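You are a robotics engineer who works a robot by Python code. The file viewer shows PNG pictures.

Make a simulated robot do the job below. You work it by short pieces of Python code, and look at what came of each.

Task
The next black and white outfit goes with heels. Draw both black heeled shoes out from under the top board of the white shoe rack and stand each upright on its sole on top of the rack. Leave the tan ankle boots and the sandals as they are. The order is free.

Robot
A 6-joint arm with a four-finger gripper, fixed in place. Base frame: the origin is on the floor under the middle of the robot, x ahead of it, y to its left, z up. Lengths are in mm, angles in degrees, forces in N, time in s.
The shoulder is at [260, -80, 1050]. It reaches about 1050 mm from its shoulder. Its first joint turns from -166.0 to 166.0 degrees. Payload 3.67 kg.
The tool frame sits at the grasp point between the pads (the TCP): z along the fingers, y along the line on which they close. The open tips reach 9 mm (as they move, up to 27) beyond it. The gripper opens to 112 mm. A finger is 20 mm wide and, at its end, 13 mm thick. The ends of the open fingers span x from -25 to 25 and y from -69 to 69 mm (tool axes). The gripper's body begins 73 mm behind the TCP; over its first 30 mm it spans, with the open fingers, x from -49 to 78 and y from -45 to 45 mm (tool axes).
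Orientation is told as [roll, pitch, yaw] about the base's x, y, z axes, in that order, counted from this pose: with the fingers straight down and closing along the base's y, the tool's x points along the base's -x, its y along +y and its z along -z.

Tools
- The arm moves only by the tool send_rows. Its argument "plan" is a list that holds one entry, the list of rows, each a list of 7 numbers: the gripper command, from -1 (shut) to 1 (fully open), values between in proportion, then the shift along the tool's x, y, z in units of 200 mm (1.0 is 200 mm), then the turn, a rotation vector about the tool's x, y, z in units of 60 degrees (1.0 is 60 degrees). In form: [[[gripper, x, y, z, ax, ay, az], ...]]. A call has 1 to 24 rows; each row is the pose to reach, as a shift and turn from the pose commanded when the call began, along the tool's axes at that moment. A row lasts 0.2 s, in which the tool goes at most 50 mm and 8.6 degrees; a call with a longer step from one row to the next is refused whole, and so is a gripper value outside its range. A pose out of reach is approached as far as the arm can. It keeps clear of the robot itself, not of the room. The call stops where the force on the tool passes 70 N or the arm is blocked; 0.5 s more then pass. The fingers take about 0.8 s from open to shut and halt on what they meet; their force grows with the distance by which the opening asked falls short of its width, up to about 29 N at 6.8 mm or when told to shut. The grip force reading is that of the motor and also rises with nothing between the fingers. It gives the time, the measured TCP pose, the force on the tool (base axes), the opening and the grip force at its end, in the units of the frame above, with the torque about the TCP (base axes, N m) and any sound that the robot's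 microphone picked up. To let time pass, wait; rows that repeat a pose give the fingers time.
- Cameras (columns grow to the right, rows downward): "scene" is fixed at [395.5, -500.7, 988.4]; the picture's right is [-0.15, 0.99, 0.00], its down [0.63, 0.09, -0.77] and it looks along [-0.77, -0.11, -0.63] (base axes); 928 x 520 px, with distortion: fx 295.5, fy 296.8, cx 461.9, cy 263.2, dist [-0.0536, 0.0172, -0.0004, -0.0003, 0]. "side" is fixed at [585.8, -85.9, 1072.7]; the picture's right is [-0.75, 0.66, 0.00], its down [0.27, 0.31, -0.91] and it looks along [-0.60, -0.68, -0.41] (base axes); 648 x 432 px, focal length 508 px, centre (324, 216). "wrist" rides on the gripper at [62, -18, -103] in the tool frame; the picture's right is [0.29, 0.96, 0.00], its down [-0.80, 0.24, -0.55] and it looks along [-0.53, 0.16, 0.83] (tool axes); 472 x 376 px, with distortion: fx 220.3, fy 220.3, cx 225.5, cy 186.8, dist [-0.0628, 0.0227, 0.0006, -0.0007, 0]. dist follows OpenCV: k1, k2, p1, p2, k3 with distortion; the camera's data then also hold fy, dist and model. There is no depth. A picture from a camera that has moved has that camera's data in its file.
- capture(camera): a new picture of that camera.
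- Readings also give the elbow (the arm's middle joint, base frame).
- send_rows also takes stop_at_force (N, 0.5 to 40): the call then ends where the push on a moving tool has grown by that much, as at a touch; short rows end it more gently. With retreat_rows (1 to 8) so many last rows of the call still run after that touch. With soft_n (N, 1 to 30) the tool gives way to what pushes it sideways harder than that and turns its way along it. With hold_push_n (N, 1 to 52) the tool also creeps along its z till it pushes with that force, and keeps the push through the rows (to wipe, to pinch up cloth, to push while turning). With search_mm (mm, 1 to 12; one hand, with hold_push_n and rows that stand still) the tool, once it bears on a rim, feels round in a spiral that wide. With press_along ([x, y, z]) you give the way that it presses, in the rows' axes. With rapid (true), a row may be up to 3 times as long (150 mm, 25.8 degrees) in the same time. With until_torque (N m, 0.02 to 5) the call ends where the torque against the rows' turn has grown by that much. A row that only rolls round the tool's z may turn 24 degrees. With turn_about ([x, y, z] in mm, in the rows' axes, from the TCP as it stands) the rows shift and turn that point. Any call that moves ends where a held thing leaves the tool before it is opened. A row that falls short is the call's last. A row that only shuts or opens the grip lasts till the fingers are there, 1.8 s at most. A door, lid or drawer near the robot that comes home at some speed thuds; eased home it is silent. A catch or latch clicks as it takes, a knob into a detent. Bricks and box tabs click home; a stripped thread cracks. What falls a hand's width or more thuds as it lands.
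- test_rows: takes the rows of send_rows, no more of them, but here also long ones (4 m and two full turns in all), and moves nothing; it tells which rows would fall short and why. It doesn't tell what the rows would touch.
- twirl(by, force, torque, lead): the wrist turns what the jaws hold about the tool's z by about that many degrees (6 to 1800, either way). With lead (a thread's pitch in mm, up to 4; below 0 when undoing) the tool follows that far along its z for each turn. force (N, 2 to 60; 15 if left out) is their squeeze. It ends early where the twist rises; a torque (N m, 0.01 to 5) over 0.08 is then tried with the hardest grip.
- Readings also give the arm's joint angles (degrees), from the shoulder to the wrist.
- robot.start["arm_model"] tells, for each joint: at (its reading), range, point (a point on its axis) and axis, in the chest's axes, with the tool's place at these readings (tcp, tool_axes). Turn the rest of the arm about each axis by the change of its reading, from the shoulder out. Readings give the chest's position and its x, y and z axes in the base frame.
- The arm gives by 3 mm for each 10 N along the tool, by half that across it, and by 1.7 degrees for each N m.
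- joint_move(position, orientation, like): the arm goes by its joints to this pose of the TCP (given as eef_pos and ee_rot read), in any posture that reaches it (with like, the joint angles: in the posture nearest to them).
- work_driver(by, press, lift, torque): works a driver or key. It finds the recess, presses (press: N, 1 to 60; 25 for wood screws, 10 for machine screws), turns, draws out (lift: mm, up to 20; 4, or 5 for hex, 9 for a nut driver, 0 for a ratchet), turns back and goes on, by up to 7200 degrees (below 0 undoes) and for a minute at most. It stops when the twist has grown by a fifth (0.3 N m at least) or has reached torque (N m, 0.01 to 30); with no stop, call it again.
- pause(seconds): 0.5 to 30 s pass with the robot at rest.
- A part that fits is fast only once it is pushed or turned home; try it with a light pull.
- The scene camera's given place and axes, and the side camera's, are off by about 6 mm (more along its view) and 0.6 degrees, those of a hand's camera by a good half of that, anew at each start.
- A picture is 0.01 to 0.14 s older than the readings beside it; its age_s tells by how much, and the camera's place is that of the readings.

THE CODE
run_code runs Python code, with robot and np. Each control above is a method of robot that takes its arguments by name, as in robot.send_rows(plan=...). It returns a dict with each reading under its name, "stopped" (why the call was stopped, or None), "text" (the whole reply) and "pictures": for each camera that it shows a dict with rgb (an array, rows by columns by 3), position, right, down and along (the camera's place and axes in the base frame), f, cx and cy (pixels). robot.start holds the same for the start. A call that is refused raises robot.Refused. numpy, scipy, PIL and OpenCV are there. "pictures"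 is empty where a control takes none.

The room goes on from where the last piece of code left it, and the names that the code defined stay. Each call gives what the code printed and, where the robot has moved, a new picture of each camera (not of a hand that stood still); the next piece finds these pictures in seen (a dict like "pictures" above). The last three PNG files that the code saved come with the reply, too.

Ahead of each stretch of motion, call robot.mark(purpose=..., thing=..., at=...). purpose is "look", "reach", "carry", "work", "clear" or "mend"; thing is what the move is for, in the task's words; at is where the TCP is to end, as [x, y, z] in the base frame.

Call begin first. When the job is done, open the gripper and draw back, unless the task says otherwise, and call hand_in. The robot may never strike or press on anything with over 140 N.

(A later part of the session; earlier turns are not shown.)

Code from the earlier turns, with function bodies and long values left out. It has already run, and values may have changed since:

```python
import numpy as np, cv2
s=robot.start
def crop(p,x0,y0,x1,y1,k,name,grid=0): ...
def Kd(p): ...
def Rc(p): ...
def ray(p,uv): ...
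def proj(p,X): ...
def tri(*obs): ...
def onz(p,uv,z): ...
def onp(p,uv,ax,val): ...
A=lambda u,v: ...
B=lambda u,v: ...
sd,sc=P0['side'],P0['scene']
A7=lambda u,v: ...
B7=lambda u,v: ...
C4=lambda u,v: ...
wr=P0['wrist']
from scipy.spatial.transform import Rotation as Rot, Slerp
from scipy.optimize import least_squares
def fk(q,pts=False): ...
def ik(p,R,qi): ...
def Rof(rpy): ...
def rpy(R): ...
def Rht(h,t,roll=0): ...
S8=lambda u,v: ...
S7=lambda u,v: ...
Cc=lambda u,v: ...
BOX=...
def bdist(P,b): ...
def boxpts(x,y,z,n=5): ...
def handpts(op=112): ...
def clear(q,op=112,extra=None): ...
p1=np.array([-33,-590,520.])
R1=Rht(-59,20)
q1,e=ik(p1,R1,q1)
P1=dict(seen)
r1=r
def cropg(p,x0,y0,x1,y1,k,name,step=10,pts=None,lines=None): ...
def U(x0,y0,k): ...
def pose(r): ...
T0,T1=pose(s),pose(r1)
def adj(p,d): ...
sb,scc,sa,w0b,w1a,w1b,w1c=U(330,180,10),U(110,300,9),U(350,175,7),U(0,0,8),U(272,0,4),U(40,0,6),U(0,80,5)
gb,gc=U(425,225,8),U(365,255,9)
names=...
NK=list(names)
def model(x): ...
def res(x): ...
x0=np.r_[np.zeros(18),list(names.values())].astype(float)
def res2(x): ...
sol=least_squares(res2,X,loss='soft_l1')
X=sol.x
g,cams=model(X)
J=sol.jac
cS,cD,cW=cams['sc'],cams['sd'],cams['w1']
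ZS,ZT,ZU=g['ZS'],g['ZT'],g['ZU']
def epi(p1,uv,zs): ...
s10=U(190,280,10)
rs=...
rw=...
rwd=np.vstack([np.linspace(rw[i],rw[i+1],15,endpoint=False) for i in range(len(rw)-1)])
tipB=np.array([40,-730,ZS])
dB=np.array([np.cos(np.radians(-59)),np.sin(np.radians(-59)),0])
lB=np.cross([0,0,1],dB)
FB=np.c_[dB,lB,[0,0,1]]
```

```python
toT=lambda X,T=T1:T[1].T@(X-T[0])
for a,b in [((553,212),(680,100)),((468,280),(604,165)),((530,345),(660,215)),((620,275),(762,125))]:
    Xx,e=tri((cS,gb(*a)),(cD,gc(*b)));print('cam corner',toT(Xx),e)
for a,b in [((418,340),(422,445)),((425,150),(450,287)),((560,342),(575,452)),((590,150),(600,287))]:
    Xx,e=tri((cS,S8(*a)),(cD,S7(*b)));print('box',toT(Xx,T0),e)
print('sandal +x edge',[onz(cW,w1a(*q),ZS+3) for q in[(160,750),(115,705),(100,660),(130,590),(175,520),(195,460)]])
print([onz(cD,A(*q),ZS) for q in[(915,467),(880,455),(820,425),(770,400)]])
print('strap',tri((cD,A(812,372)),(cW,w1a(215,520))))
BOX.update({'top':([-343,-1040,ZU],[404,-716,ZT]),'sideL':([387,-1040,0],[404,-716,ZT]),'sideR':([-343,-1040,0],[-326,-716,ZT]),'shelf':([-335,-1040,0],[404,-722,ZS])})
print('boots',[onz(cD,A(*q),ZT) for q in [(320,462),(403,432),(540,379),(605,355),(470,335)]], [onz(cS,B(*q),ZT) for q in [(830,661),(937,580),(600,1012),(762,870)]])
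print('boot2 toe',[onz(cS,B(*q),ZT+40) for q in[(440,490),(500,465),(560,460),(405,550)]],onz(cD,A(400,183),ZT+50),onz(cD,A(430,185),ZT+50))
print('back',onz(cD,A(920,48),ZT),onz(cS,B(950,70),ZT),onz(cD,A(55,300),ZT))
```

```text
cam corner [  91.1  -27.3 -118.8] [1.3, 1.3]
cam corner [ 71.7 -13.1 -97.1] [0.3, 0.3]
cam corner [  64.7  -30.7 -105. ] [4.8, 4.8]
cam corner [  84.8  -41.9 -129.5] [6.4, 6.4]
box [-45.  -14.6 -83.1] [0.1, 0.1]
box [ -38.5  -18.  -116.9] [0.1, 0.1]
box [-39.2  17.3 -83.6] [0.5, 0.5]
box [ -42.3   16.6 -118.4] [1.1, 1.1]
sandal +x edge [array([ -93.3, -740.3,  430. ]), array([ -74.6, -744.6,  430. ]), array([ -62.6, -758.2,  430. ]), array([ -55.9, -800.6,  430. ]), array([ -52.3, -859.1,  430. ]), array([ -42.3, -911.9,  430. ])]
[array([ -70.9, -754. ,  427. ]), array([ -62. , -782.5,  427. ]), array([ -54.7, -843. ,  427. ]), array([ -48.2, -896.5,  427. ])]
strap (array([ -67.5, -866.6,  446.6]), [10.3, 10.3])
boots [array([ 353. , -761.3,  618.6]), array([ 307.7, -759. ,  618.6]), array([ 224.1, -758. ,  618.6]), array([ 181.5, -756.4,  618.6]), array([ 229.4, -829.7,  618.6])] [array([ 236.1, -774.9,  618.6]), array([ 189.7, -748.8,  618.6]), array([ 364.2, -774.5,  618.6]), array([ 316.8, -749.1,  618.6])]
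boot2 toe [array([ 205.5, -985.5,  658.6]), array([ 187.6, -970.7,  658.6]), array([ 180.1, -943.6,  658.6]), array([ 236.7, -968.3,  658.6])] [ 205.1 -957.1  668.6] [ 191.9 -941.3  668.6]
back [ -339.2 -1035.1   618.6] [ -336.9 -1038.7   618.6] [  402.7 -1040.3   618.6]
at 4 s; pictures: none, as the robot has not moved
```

```python
cmd=[p1.copy(),R1.copy()]
def torows(poses):
    p0,R0=cmd;rows=[]
    for gq,p,R in poses:
        rows.append([float(gq)]+(R0.T@(np.array(p)-p0)/200).tolist()+(Rot.from_matrix(R0.T@R).as_rotvec(degrees=True)/60).tolist())
    return rows
def go(poses,**kw):
    r=robot.send_rows(plan=[torows(poses)],**kw)
    if r['stopped'] is None: cmd[0],cmd[1]=np.array(poses[-1][1],float),poses[-1][2]
    else: cmd[0],cmd[1]=pose(r)
    print(r['text']);return r
def ease(n): 
    u=np.arange(1,n+1)/n;return .35*u+.65*(3*u**2-2*u**3)
def line(p,R,n,g0,g1=None,frm=None):
    p0,R0=frm or cmd;g1=g0 if g1 is None else g1;sl=Slerp([0,1],Rot.from_matrix([R0,R]))
    return [(g0+(g1-g0)*min(u,1),p0+(np.array(p)-p0)*u,sl(min(u,1)).as_matrix()) for u in ease(n)]
def handpts(op=112):
    h=op/2;zk=-76.3+np.sqrt(55.6**2-(h+13-28)**2);tip=zk+48
    L=[boxpts((-30,30),(-45,45),(-150,-73),7),boxpts((-49,-30),(-20,20),(-135,-83))]
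    cx=np.array([.29,.96,0]);cy=np.array([-.8,.24,-.55]);cz=np.array([-.53,.16,.83])
    L.append(boxpts((-16,16),(-16,16),(-28,0),4)@np.array([cx,cy,cz])+[62,-18,-103])
    for sg in(1,-1):
        L+=[boxpts((-25,25),(sg*h,sg*(h+13)),(tip-42,tip)),boxpts((-27,27),(sg*(h+4),sg*(h+22)),(zk-9,zk+9),3)]
    a=np.linspace(0,2*np.pi,16,endpoint=False)
    for z,r in[(-155,38),(-170,38),(-185,42),(-200,45),(-220,48),(-240,52),(-270,52)]: L.append(np.c_[r*np.cos(a),r*np.sin(a),0*a+z])
    return np.vstack(L)
def check(poses,q,op=112,extra=None,every=1):
    for i,(gq,p,R) in enumerate(poses):
        q,e=ik(p,R,q)
        if i%every==0 or i==len(poses)-1: print(i,np.round(p),q.round(),clear(q,op,extra),'' if e<.5 else 'IKFAIL')
    return q
SB=lambda s_,l,h:tipB+FB@np.array([s_,l,h],float)
ps=line(SB(-22,2,52),R1,6,1)
check(ps+[(1,SB(88,2,34),R1)],q1)
robot.mark(purpose='reach',thing='black heeled shoe (toe to the front)',at=SB(88,2,34).tolist())
r2=go(ps);print(cmd[0])
```

```text
0 [ -26. -603.  516.] [140.  97.   0.  63.  91.  68.  22.] hand top 92 | arm crate1 72 
1 [ -15. -624.  508.] [138.  98.   0.  60.  92.  67.  23.] hand shelf 83 | arm crate1 65 
2 [  -1. -650.  500.] [135. 100.   0.  57.  94.  66.  25.] hand shelf 58 | arm crate1 55 
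3 [  12. -676.  491.] [133. 102.   0.  53.  96.  65.  27.] hand shelf 38 | arm crate1 43 
4 [  24. -697.  483.] [130. 104.   0.  49.  97.  64.  29.] hand shelf 30 | arm crate1 33 
5 [  30. -710.  479.] [129. 105.   0.  46.  97.  63.  31.] hand shelf 25 | arm crate1 26 
6 [  87. -804.  461.] [119. 115.   0.  21.  97.  55.  47.] hand shelf 7 | arm crate1 -15 
clock: 5.9
eef_pos: [27.6, -711.4, 483.0]
ee_rot: [0.3, 70.0, 121.5]
force: [-0.3, 0.2, -0.3]
torque: [0.03, 0.01, -0.02]
opening: 112.0
grip_force: 0.0
joint angles: [129.2, 104.2, 0.0, 46.6, 97.2, 63.1, 30.8]
elbow: [5.8, -391.9, 906.4]
joints allow a turn about the tool's z of: [140.0, -200.0]
chest position: [260.4, -2.3, 1048.9]
chest axes: [[1.0, 0.0, -0.0005], [0.0, 1.0, 0.002], [0.0005, -0.002, 1.0]]
[  30.4 -710.1  479. ]
at 6 s; pictures: scene, wrist, side
```

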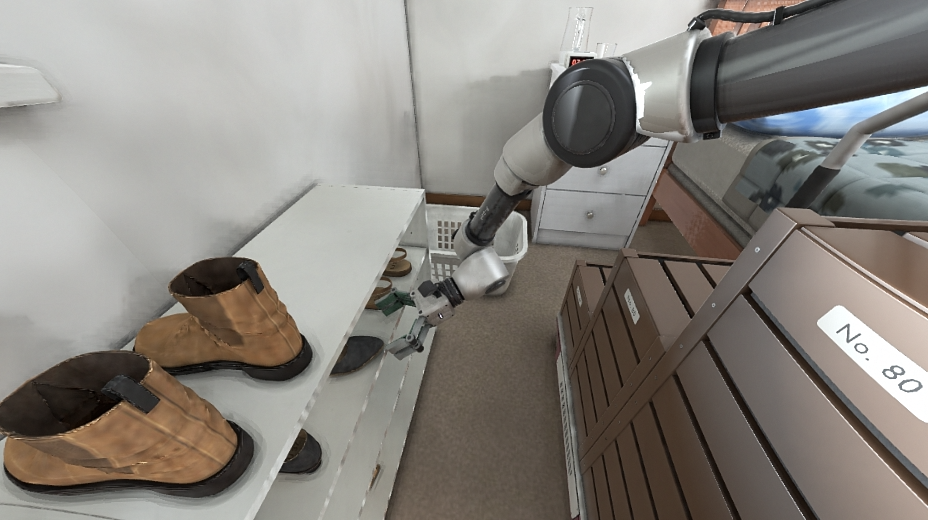

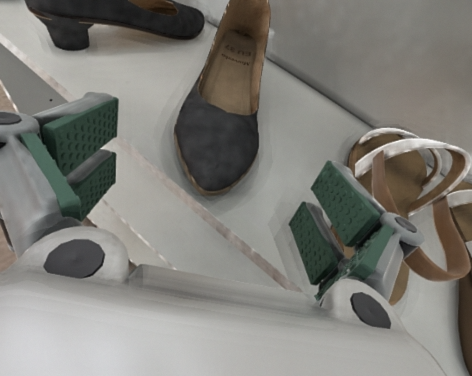

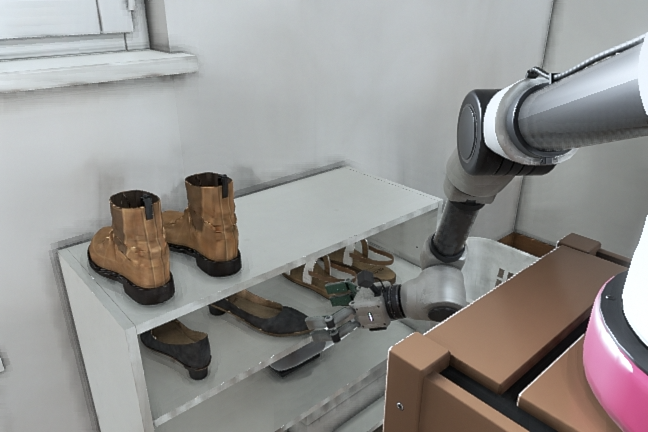

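```python
P2=dict(seen)
ps=line(SB(88,2,34),R1,6,1)
print(robot.test_rows(plan=[torows(ps)])['text'])
c=robot.capture(camera='wrist');print(c['text'])
cW2=adj(P2['wrist'],X[12:18])
qm=np.array(r2['joint angles']);pp,RR,JJ=fk(qm,1);print(pp,JJ)
qg,e=ik(SB(88,2,34),R1,qm);print(qg,fk(qg,1)[2])
print('crate',tri((cD,(575,234)),(cS,Cc(772,383))),onz(cD,(419,332),855))
cS2=dict(cS,rgb=P2['scene']['rgb']);cD2=dict(cD,rgb=P2['side']['rgb'])
cropg(cS2,500,0,928,300,3,'a.png',20,lines=[[JJ[1],JJ[2],JJ[3],JJ[4],JJ[5]]])
cropg(cD2,400,0,648,340,4,'b.png',20,lines=[[JJ[1],JJ[2],JJ[3],JJ[4],JJ[5]]])
cropg(cW2,0,0,340,290,4,'c.png',20,lines=[[(380,-723.7,ZS),(-100,-722,ZS)],[SB(0,2,5),SB(240,2,5)],[SB(80,-38,5),SB(80,42,5)]])
```

```text
every row is in reach
taken
[  27.1 -710.2  484.3] [[ 259.8  -80.3  899.8]
 [ 259.8  -80.3 1049.8]
 [ 181.9 -175.8 1018.6]
 [   6.1 -391.2  907. ]
 [ -53.  -463.8  821.5]
 [ -87.4 -519.6  564.9]
 [ -53.5 -576.1  541.1]]
[119.1 115.1   0.   21.3  97.2  55.2  46.8] [[ 259.8  -80.3  899.8]
 [ 259.8  -80.3 1049.8]
 [ 203.8 -180.9  995.8]
 [  81.2 -401.   833.7]
 [  26.7 -498.8  774.2]
 [ -27.4 -613.9  541.9]
 [   6.5 -670.3  518. ]]
crate (array([ 118.9, -246.9,  856.3]), [0.0, 0.0]) [ 347.4 -250.4  855. ]
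at 6 s; pictures: scene, wrist, side, a.png, b.png, c.png
```

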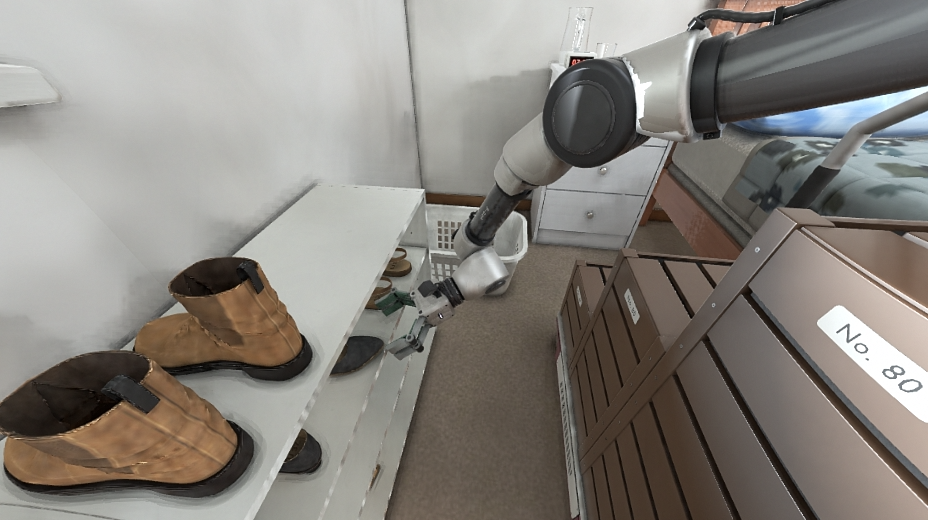

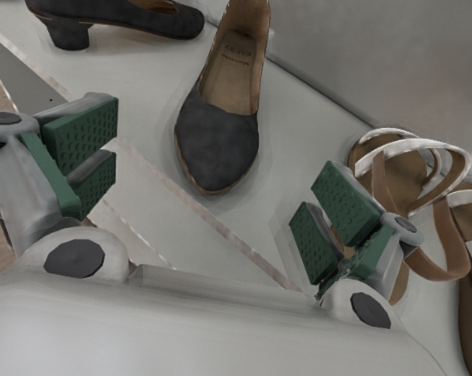

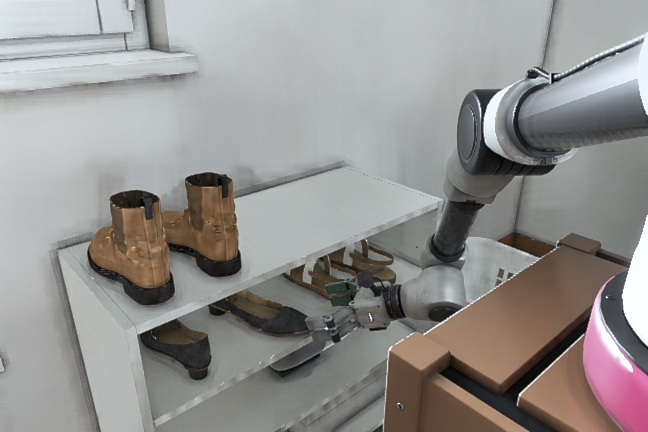

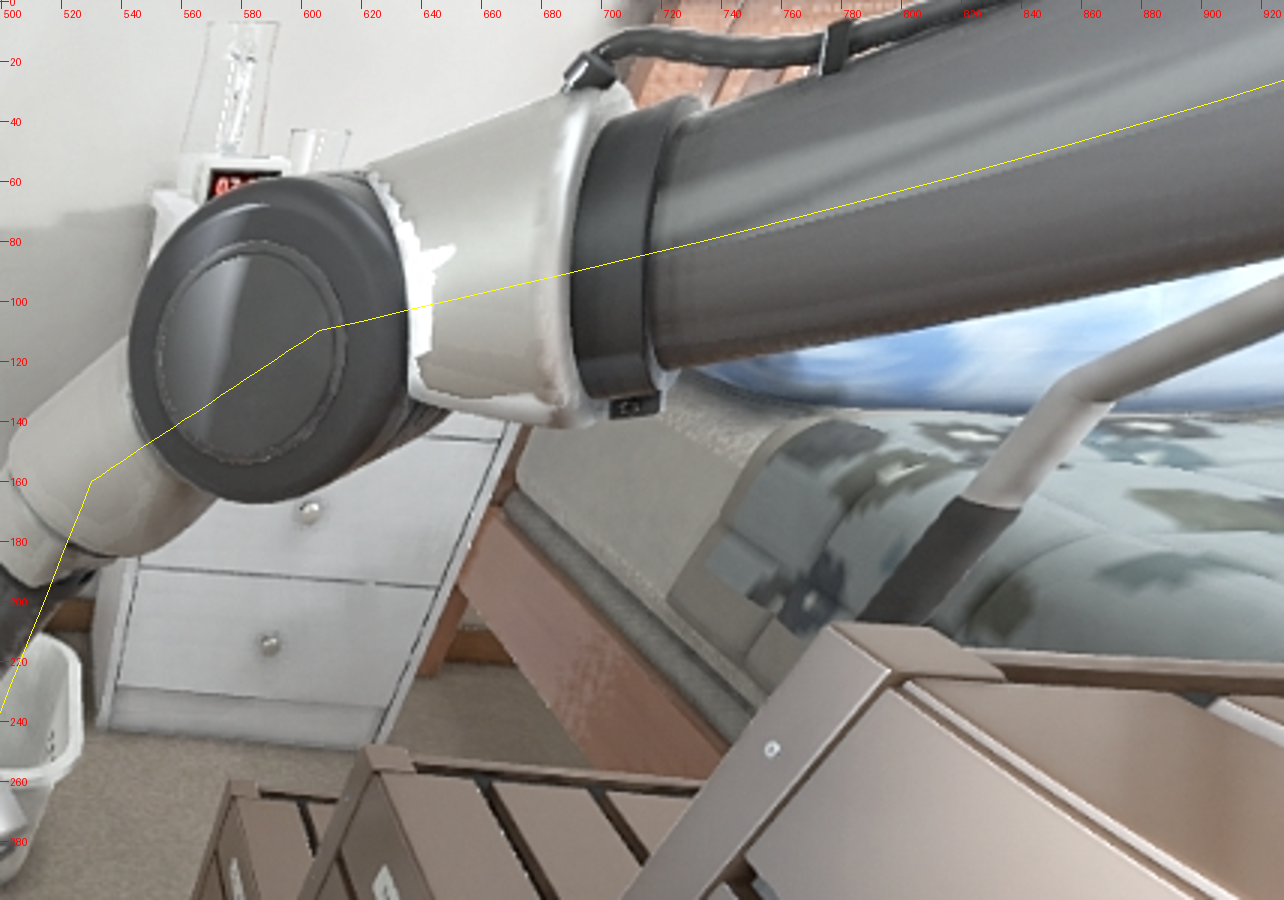

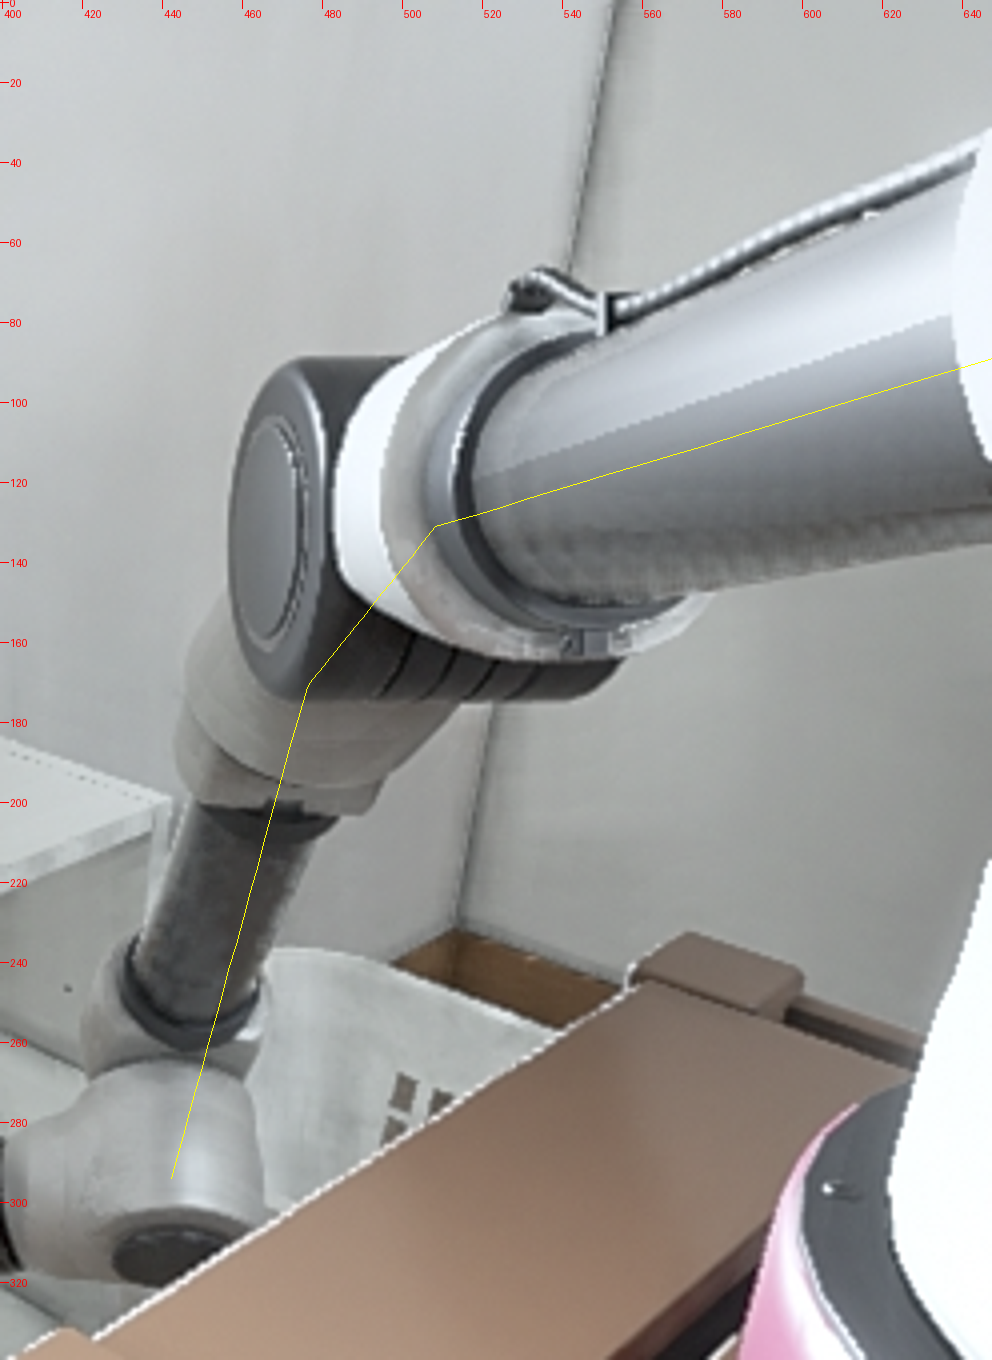

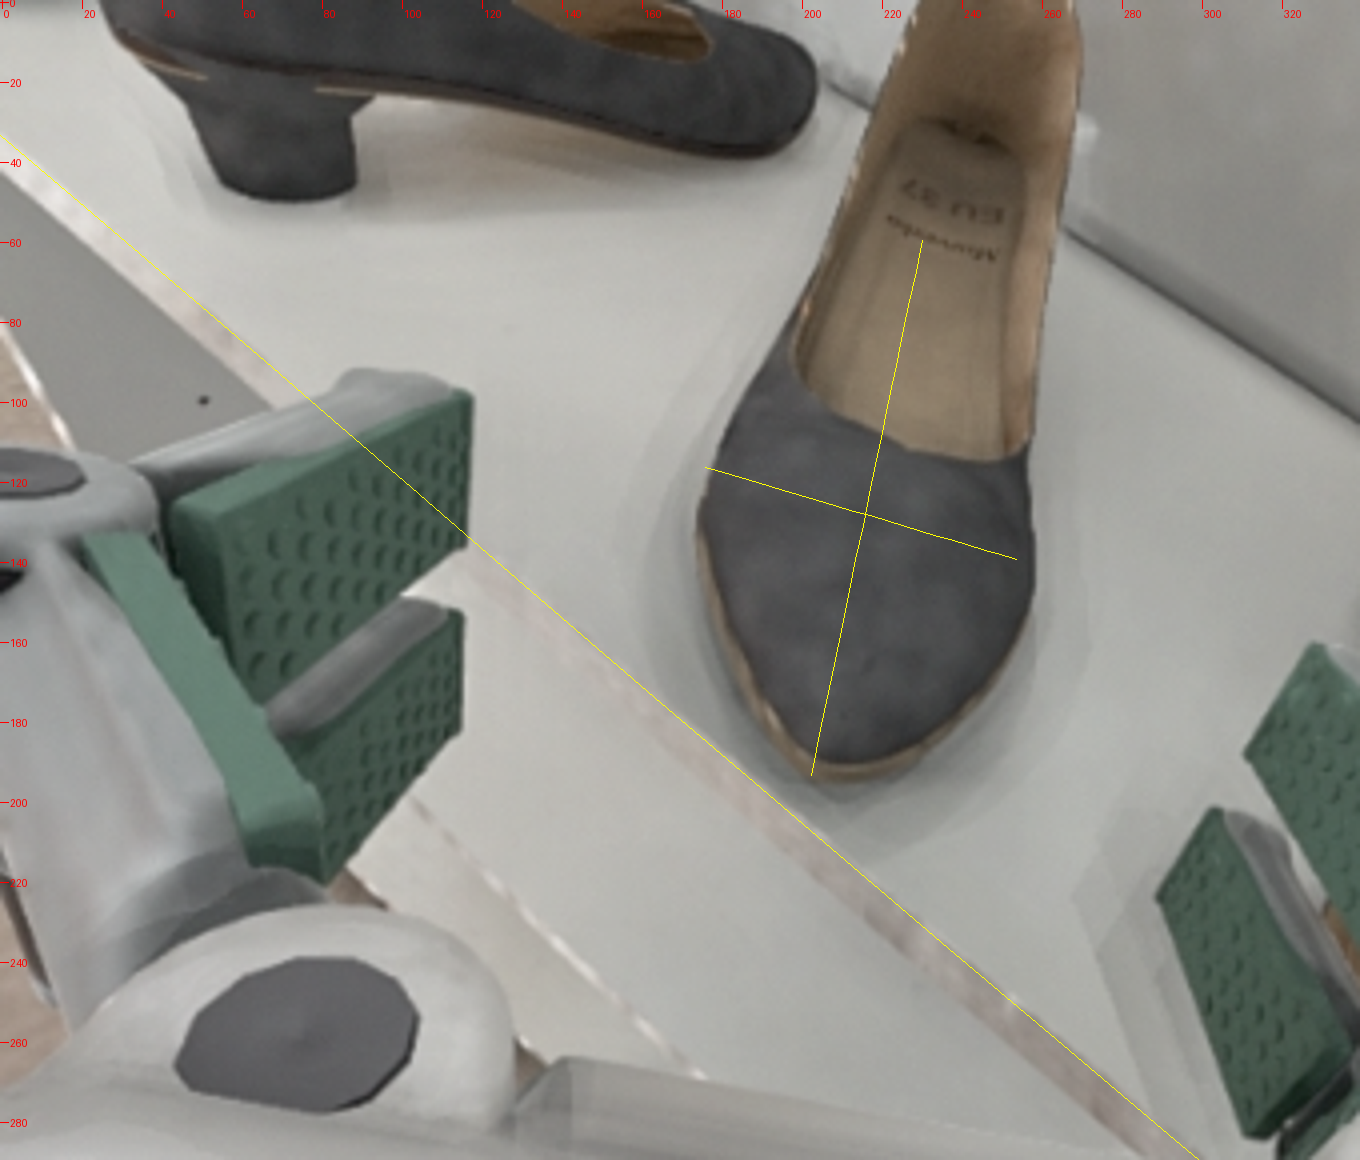

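```python
print(seen['wrist']['position']-P2['wrist']['position'])
BOX['crate1']=([119,-250,0],[385,100,857])
off=pose(r2)[0]-cmd[0]
tg=SB(87,0.5,34.5)
ps=line(tg-0.7*off,R1,7,1)
r3=go(ps);print(FB.T@(pose(r3)[0]-tipB),pose(r3)[0]-cmd[0])
```

```text
[0. 0. 0.]
clock: 7.8
eef_pos: [86.7, -802.8, 457.9]
ee_rot: [0.3, 70.0, 121.5]
force: [0.3, 0.9, 0.7]
torque: [0.0, -0.04, -0.01]
opening: 112.0
grip_force: 0.0
joint angles: [119.3, 114.8, 0.0, 21.9, 97.3, 55.5, 46.2]
elbow: [80.2, -403.2, 835.7]
joints allow a turn about the tool's z of: [120.0, -220.0]
chest position: [260.1, -2.3, 1048.8]
chest axes: [[1.0, 0.0, -0.0006], [0.0001, 1.0, 0.0022], [0.0006, -0.0022, 1.0]]
[86.5  2.5 30.9] [-0.5  0.6 -0.8]
at 8 s; pictures: scene, wrist, side
```

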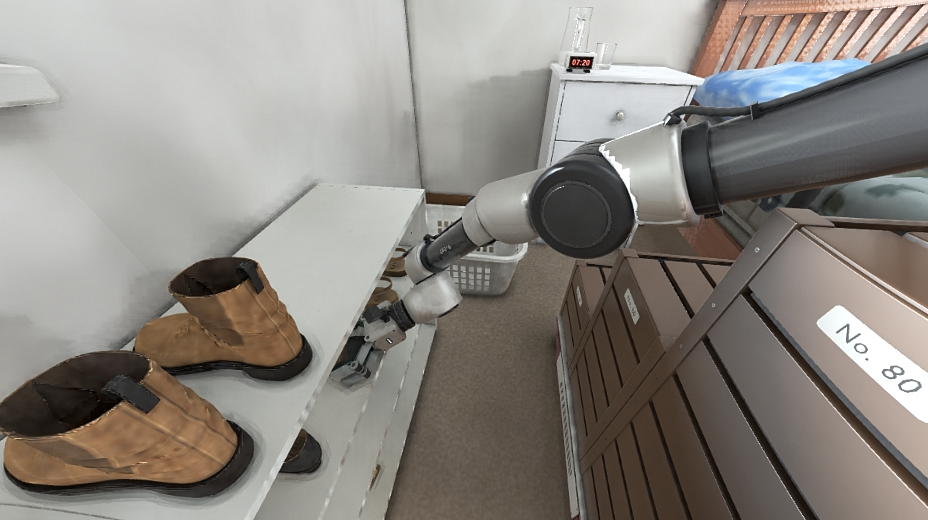

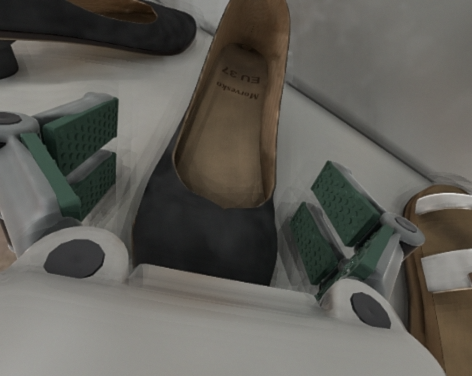

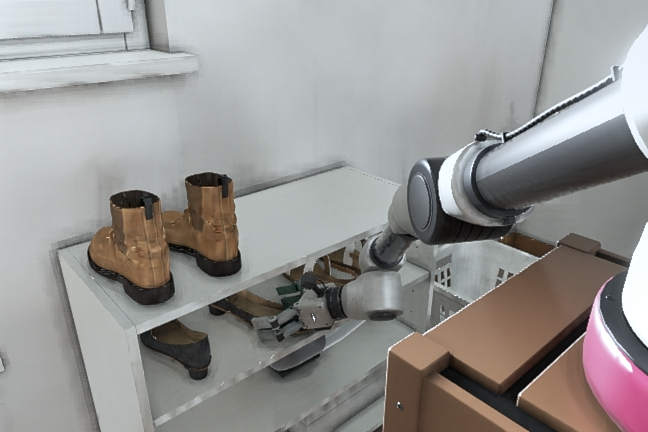

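```python
P3=dict(seen)
pg=cmd[0]+FB@np.array([0,-1.5,2.5])
r4=go([(0.6,pg,R1),(0.2,pg,R1),(-1,pg,R1),(-1,pg,R1)]);print(FB.T@(pose(r4)[0]-tipB))
```

```text
clock: 9.2
eef_pos: [85.9, -804.6, 460.4]
ee_rot: [0.3, 69.8, 121.4]
force: [-0.7, -0.7, 1.8]
mean force: [-0.82, -0.54, 1.81]
torque: [-0.09, 0.02, -0.13]
opening: 78.6
grip_force: 28.7
joint angles: [119.3, 114.3, 0.0, 22.7, 97.3, 55.4, 46.0]
elbow: [79.2, -403.0, 838.7]
joints allow a turn about the tool's z of: [120.0, -220.0]
chest position: [260.0, -2.2, 1048.8]
chest axes: [[1.0, 0.0, -0.0006], [0.0, 1.0, 0.0021], [0.0006, -0.0021, 1.0]]
[87.6  0.9 33.4]
at 9 s; pictures: scene, wrist, side
```

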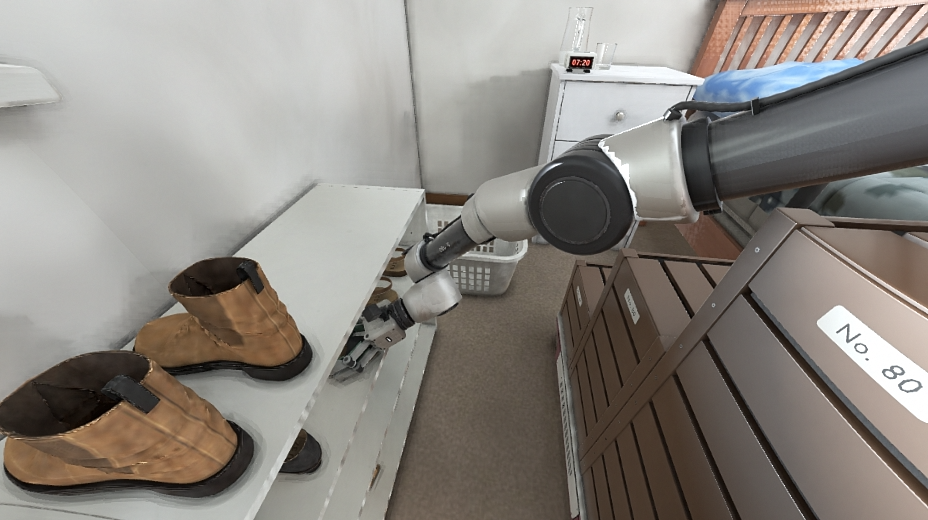

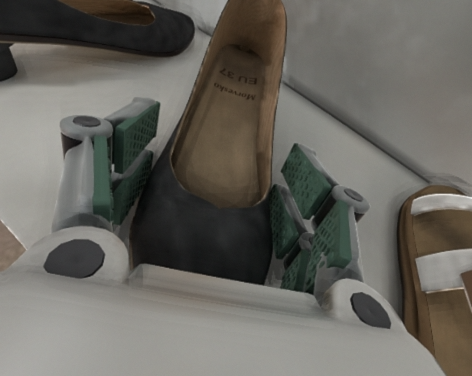

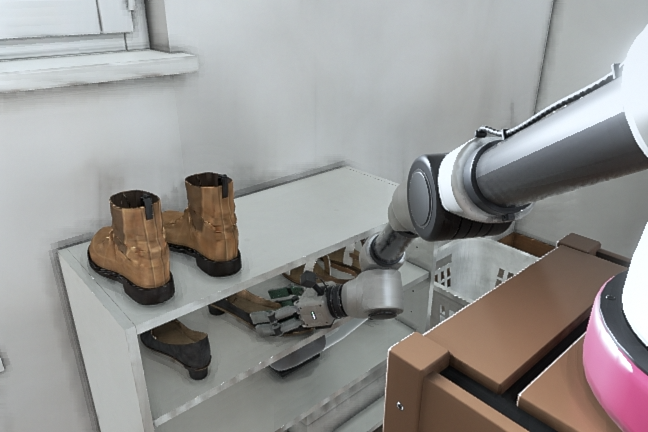

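```python
P4=dict(seen);T4=pose(r4)
def shoepts():
    prof=[(0,8,6,14),(25,26,3,24),(55,38,0,32),(85,40,0,33),(120,35,6,36),(160,31,24,52),(200,30,0,72),(230,24,0,88),(246,8,34,90)]
    return np.array([(s_,sg*w,z) for s_,w,z0,z1 in prof for sg in(-1,1) for z in(z0,z1)],float)
shB=(shoepts()@FB.T+tipB-T4[0])@T4[1]
pg=cmd[0].copy()
ps=[(-1,pg+FB@np.array([-a,0,b]),R1) for a,b in[(0,3),(6,6),(20,8),(40,12),(58,18),(68,22)]]
check(ps,np.array(r4['joint angles']),79,shB)
robot.mark(purpose='carry',thing='black heeled shoe (toe to the front)',at=[-130,-830,ZT+33.5])
r5=go(ps)
```

```text
0 [  86. -804.  464.] [119. 114.   0.  23.  97.  55.  46.] hand shelf 6 | arm crate1 5 | shoe shelf 4 
1 [  83. -799.  467.] [120. 113.   0.  26.  98.  56.  44.] hand top 6 | arm crate1 10 | shoe shelf 7 
2 [  76. -787.  469.] [121. 111.   0.  30.  99.  57.  42.] hand top 5 | arm crate1 17 | shoe shelf 9 
3 [  65. -770.  473.] [123. 109.   0.  35.  99.  59.  38.] hand top 15 | arm crate1 25 | shoe shelf 13 
4 [  56. -754.  479.] [124. 107.   0.  40.  99.  60.  36.] hand shelf 21 | arm crate1 33 | shoe shelf 19 
5 [  51. -746.  483.] [125. 106.   0.  42.  99.  61.  34.] hand shelf 25 | arm crate1 38 | shoe shelf 23 
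clock: 11.0
eef_pos: [50.0, -746.1, 483.3]
ee_rot: [0.3, 69.7, 121.5]
force: [0.1, -0.8, -2.3]
torque: [0.04, 0.04, -0.02]
opening: 78.4
grip_force: 29.1
joint angles: [125.4, 105.2, 0.0, 42.6, 98.8, 60.6, 33.9]
elbow: [27.4, -403.5, 898.1]
joints allow a turn about the tool's z of: [130.0, -200.0]
chest position: [260.0, -2.3, 1048.8]
chest axes: [[1.0, 0.0, -0.0006], [0.0, 1.0, 0.0022], [0.0006, -0.0022, 1.0]]
at 11 s; pictures: scene, wrist, side
```

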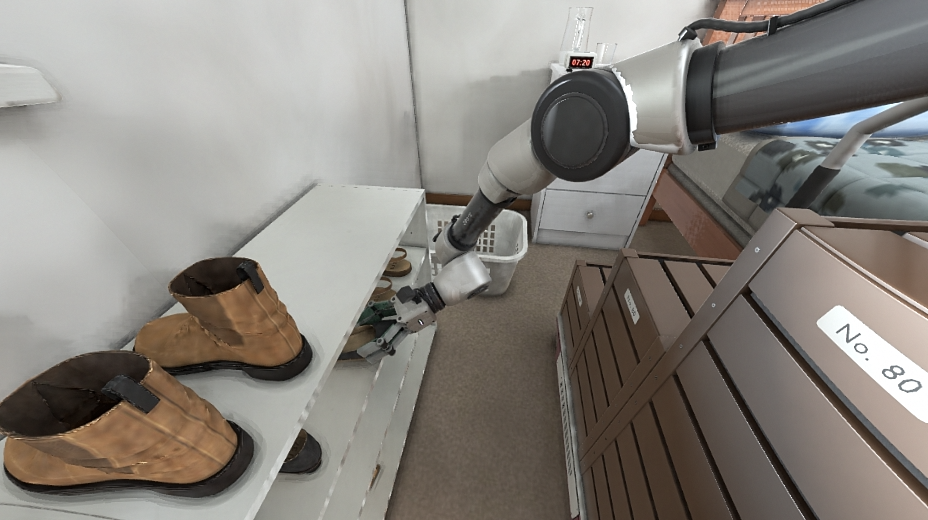

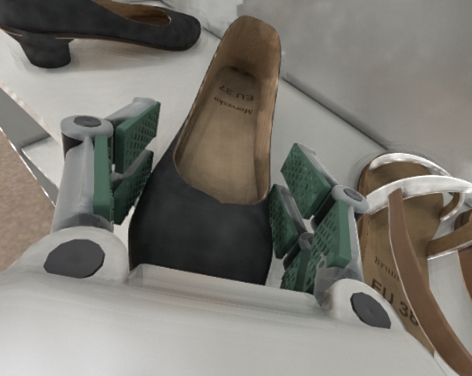

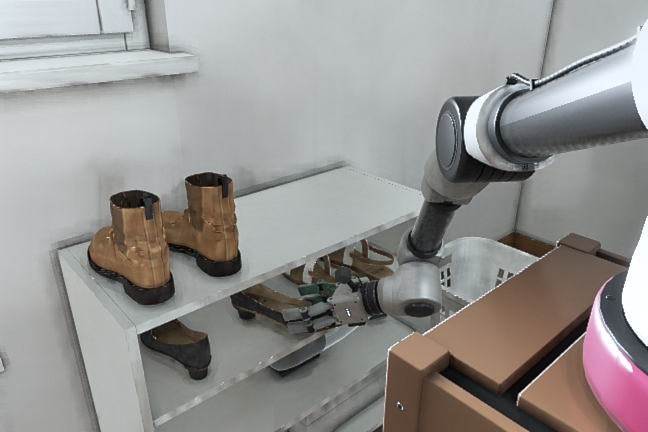

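```python
P5=dict(seen);T5=pose(r5)
def cal(P): return adj(P['scene'],X[:6]),adj(P['side'],X[6:12]),adj(P['wrist'],X[12:18])
a5,d5,w5=cal(P5);a4,d4,w4=cal(P4)
cropg(d5,220,265,400,350,8,'a.png')
cropg(w4,90,0,380,300,4,'b.png',20)
cropg(w5,90,0,380,300,4,'c.png',20)
```

```text
at 11 s; pictures: a.png, b.png, c.png
```

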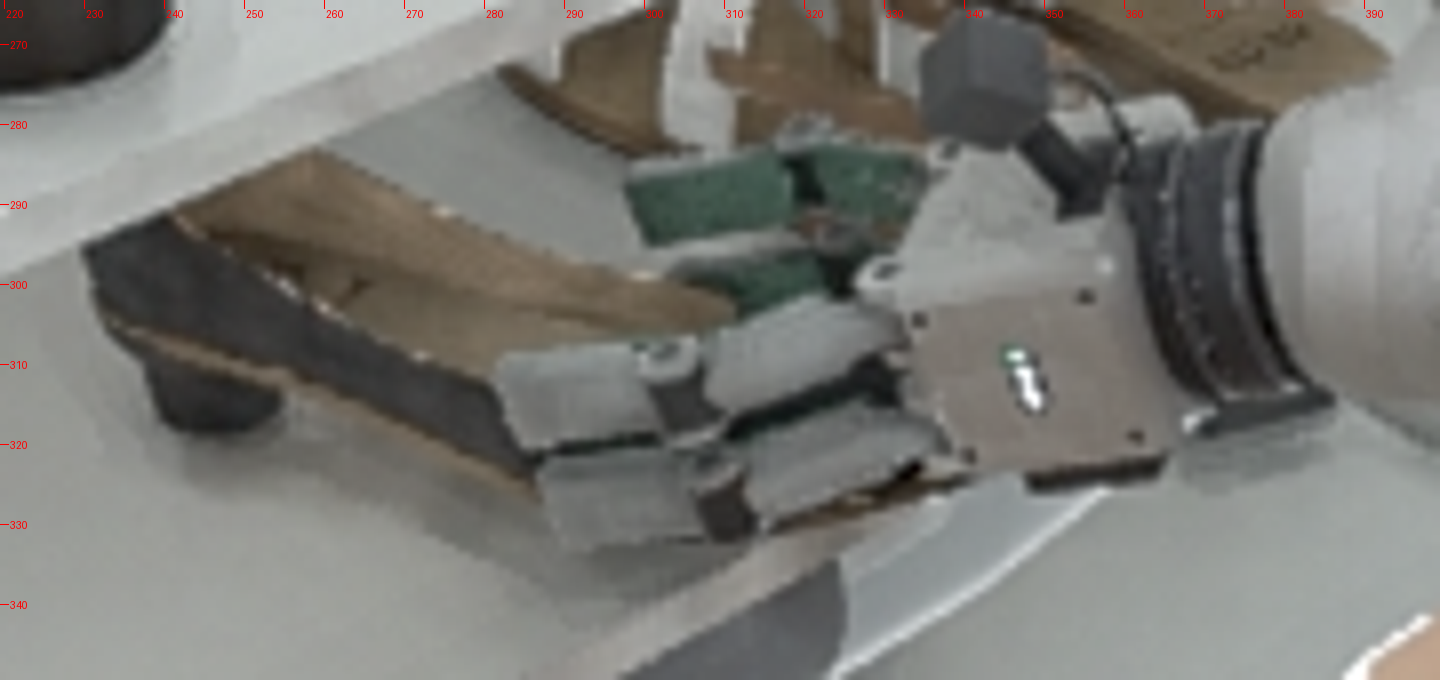

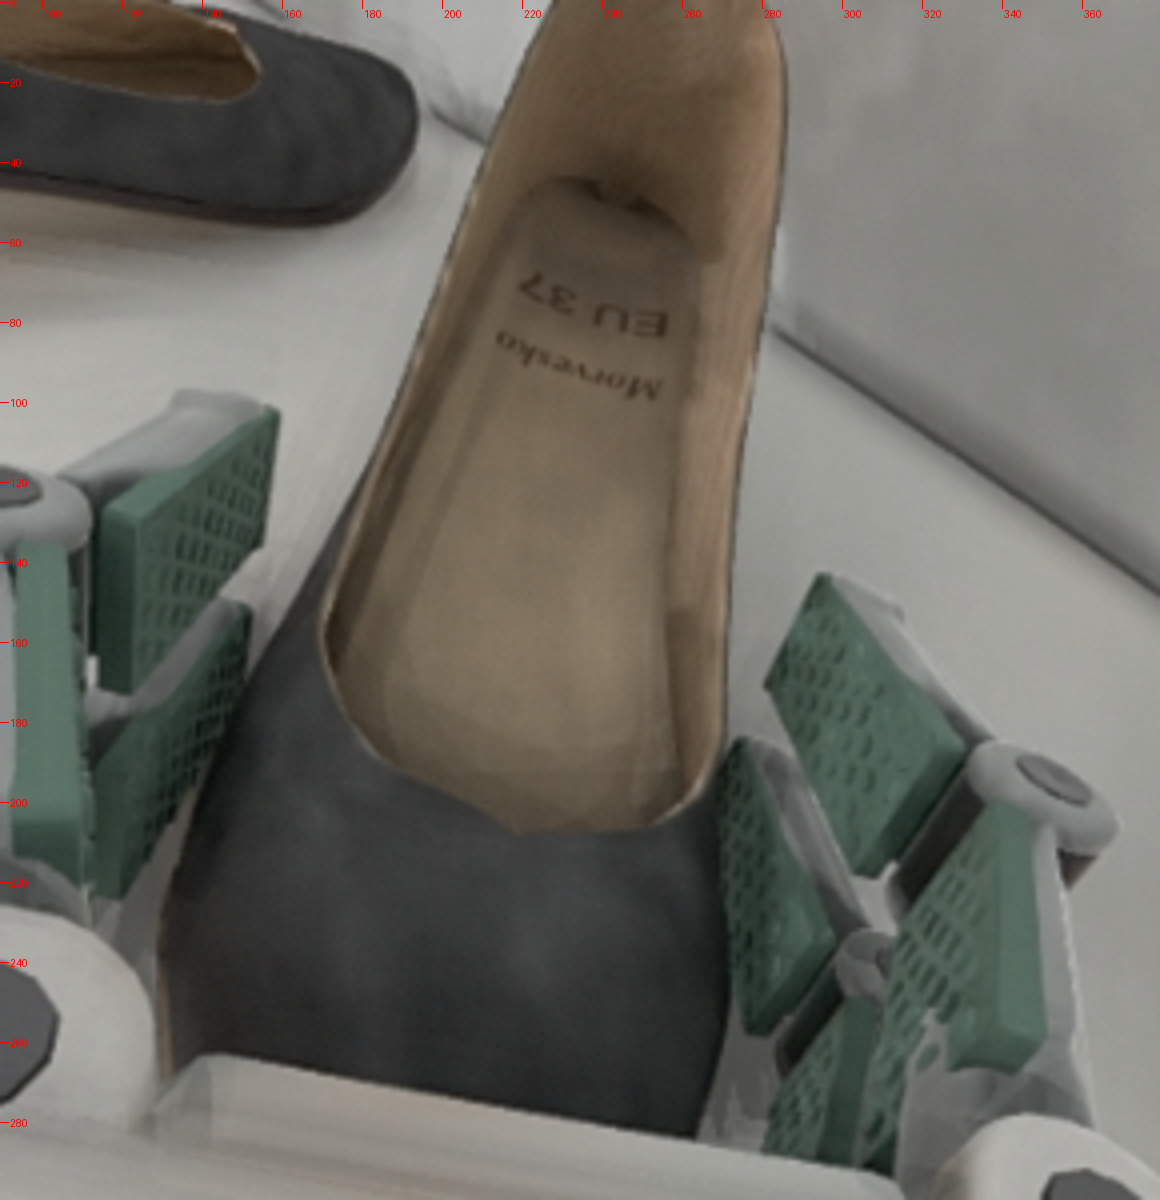

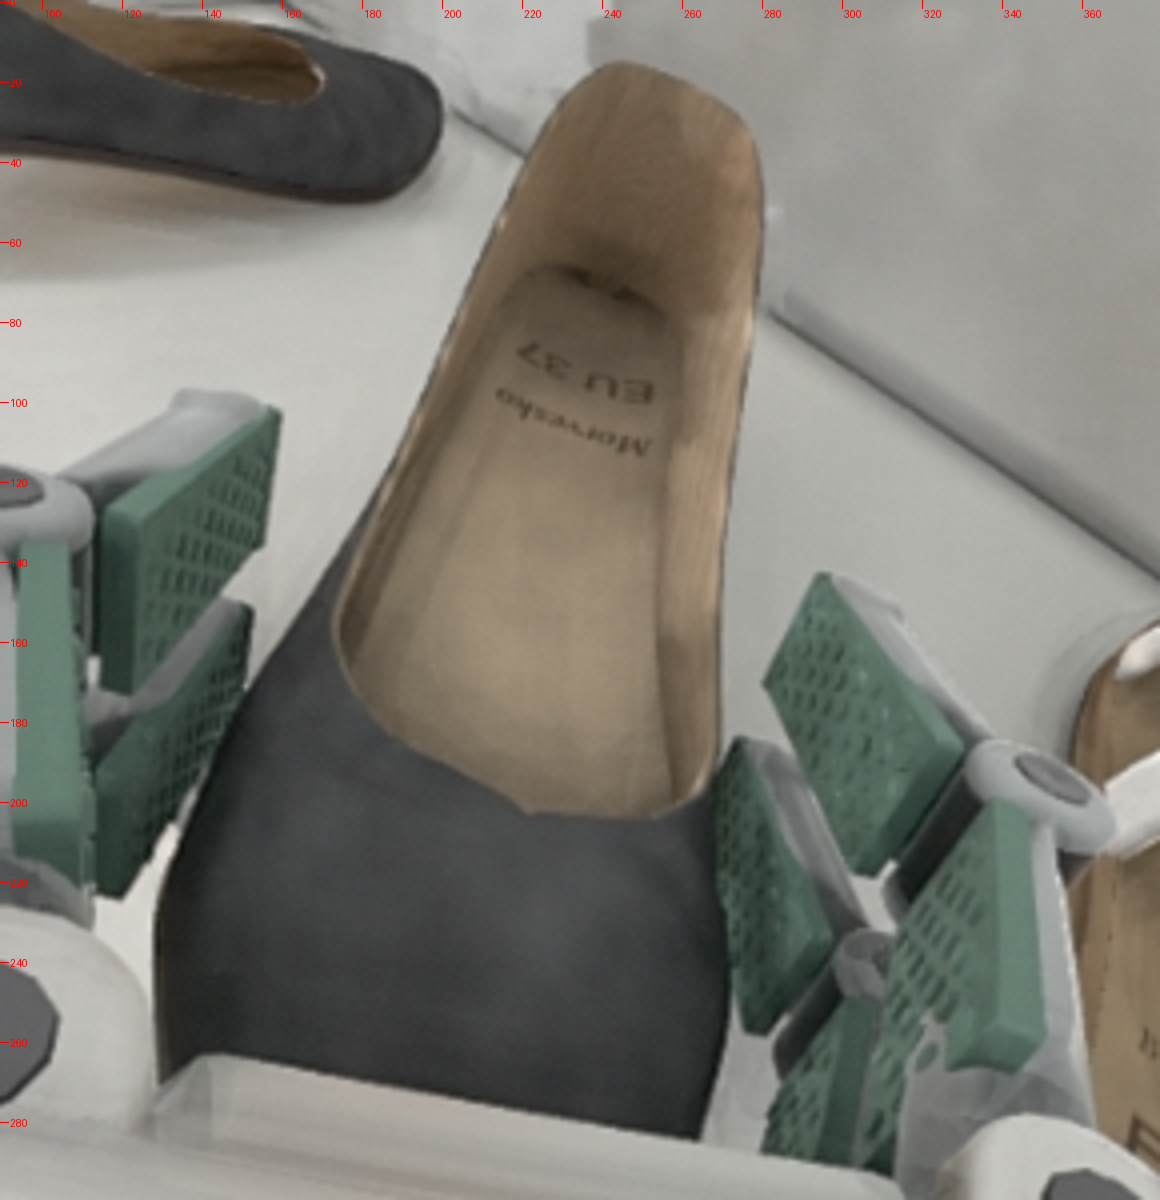

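```python
w4u=U(90,0,4);w2u=U(0,0,4)
# 3D of the print from the earlier hand picture and the one at the grasp
f2=[(902,190),(1002,224),(888,217),(995,258),(905,449),(968,133)]
f4=[(520,292),(665,336),(503,339),(659,393),(519,833),(622,196)]
f5=[(517,357),(651,401),(503,396),(648,450),(529,813),(600,282)]
F3=[]
for a,b in zip(f2,f4):
    Xx,e=tri((cW2,w2u(*a)),(w4,w4u(*b)));F3.append(Xx);print(FB.T@(Xx-tipB),e)
F3=np.array(F3);Fs=(F3-tipB)@FB
def fitshoe(w,uvs,T,extra=None):
    # shoe frame in the tool frame, rotation about the contact line
    R0s=T4[1].T@FB;c0=np.array([82,0,8.]);t0s=T4[1].T@(tipB+FB@c0-T4[0])
    def W(x,P): return ((P-c0)@(R0s@Rot.from_rotvec(x[3:],degrees=True).as_matrix()).T+t0s+R0s@x[:3])@T[1].T+T[0]
    def f(x): return np.r_[(proj(w,W(x,Fs))-uvs).ravel(),x[:3]/3,x[[3,5]]/3]
    o=least_squares(f,np.zeros(6));return o.x,(lambda P:W(o.x,np.atleast_2d(np.array(P,float)))),o.fun
x,Wf,fu=fitshoe(w5,np.array([w4u(*q) for q in f5]),T5);print(x,fu)
print(Wf([(220,0,0),(235,0,0),(75,0,0),(0,0,14)])-[0,0,ZS])
print(proj(d5,Wf([(220,0,0)])),U(220,265,8)(215,412))
print(((Wf([(0,0,14),(5,0,19),(15,0,23)])-T5[0])@T5[1]))
```

```text
[208.9  14.3  30.6] [0.8, 0.8]
[218.2 -20.7  27.4] [0.4, 0.4]
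[190.6  15.8  28.8] [0.2, 0.2]
[194.2 -19.9  26.3] [0.1, 0.1]
[72.6 -1.7 31.3] [0.0, 0.0]
[276.   -4.6  32.1] [0.4, 0.4]
[-0.2 -0.6 -1.5  0.3  7.4 -0.8] [ 0.   0.  -0.1 -0.1 -0.7 -0.3 -0.4 -0.7  0.3  0.2  0.9  0.8 -0.1 -0.2 -0.5  0.1 -0.3]
[[ 114.2 -859.1    3.3]
 [ 121.7 -872.     1.4]
 [  41.7 -735.    22.4]
 [   5.1 -672.4   46.1]]
[[247.5 315.7]] (246.4375, 316.0625)
[[-39.5   0.2 -77.4]
 [-33.5   0.3 -73.6]
 [-27.4   0.5 -64.8]]
at 11 s; pictures: none, as the robot has not moved
```

```python
shB=(Wf(shoepts())-T5[0])@T5[1]
R2=Rht(-59,12.5)
ps=line(cmd[0]+FB@np.array([-70,0,12]),R2,6,-1)
check(ps,np.array(r5['joint angles']),79,shB)
r6=go(ps)
```

```text
0 [  47. -740.  485.] [126. 106.   0.  43.  99.  62.  33.] hand shelf 27 | arm crate1 37 | shoe shelf 6 
1 [  41. -729.  487.] [127. 106.   0.  44.  99.  64.  32.] hand shelf 29 | arm crate1 37 | shoe shelf 11 
2 [  33. -716.  489.] [129. 106.   0.  45.  99.  66.  31.] hand shelf 32 | arm crate1 36 | shoe shelf 18 
3 [  25. -703.  492.] [131. 106.   0.  45.  99.  68.  29.] hand shelf 35 | arm crate1 35 | shoe shelf 24 
4 [  19. -692.  494.] [132. 106.   0.  46.  99.  70.  29.] hand shelf 38 | arm crate1 34 | shoe shelf 30 
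5 [  15. -686.  495.] [133. 106.   0.  46.  98.  71.  28.] hand shelf 39 | arm crate1 34 | shoe shelf 33 
clock: 12.6
eef_pos: [14.6, -684.7, 494.9]
ee_rot: [0.2, 77.4, 121.0]
force: [-1.0, 0.2, -2.3]
torque: [0.11, 0.05, 0.02]
opening: 78.4
grip_force: 28.9
joint angles: [132.9, 106.0, 0.0, 46.7, 98.7, 71.5, 27.6]
elbow: [-11.1, -369.6, 896.0]
joints allow a turn about the tool's z of: [140.0, -200.0]
chest position: [259.9, -2.1, 1048.8]
chest axes: [[1.0, 0.0001, -0.0005], [-0.0001, 1.0, 0.002], [0.0005, -0.002, 1.0]]
at 13 s; pictures: scene, wrist, side
```

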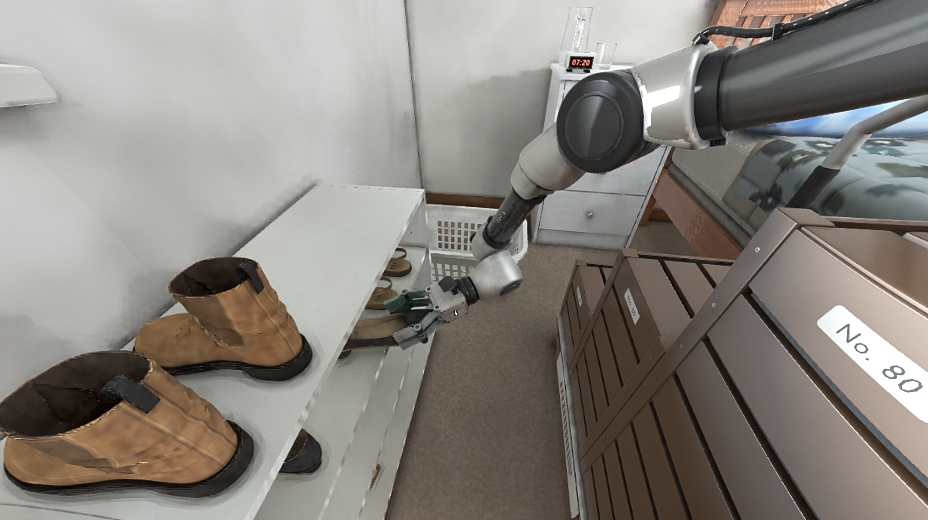

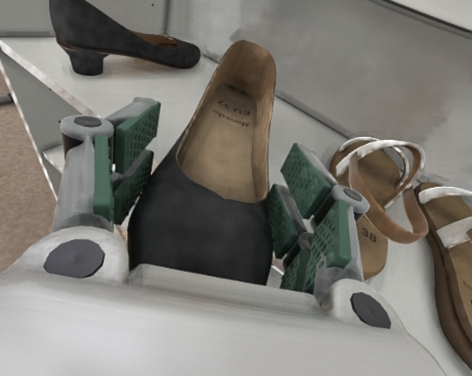

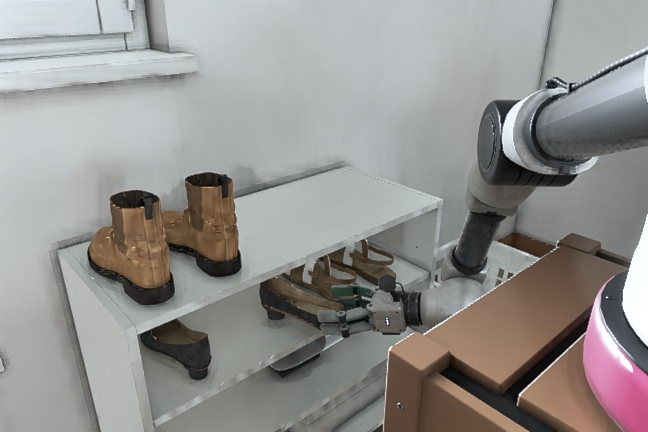

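```python
P6=dict(seen);T6=pose(r6);a6,d6,w6=cal(P6)
cropg(d6,245,255,425,350,8,'a.png')
cropg(a6,325,265,495,370,8,'b.png')
cropg(w6,90,0,380,300,4,'c.png',20)
```

```text
at 13 s; pictures: a.png, b.png, c.png
```

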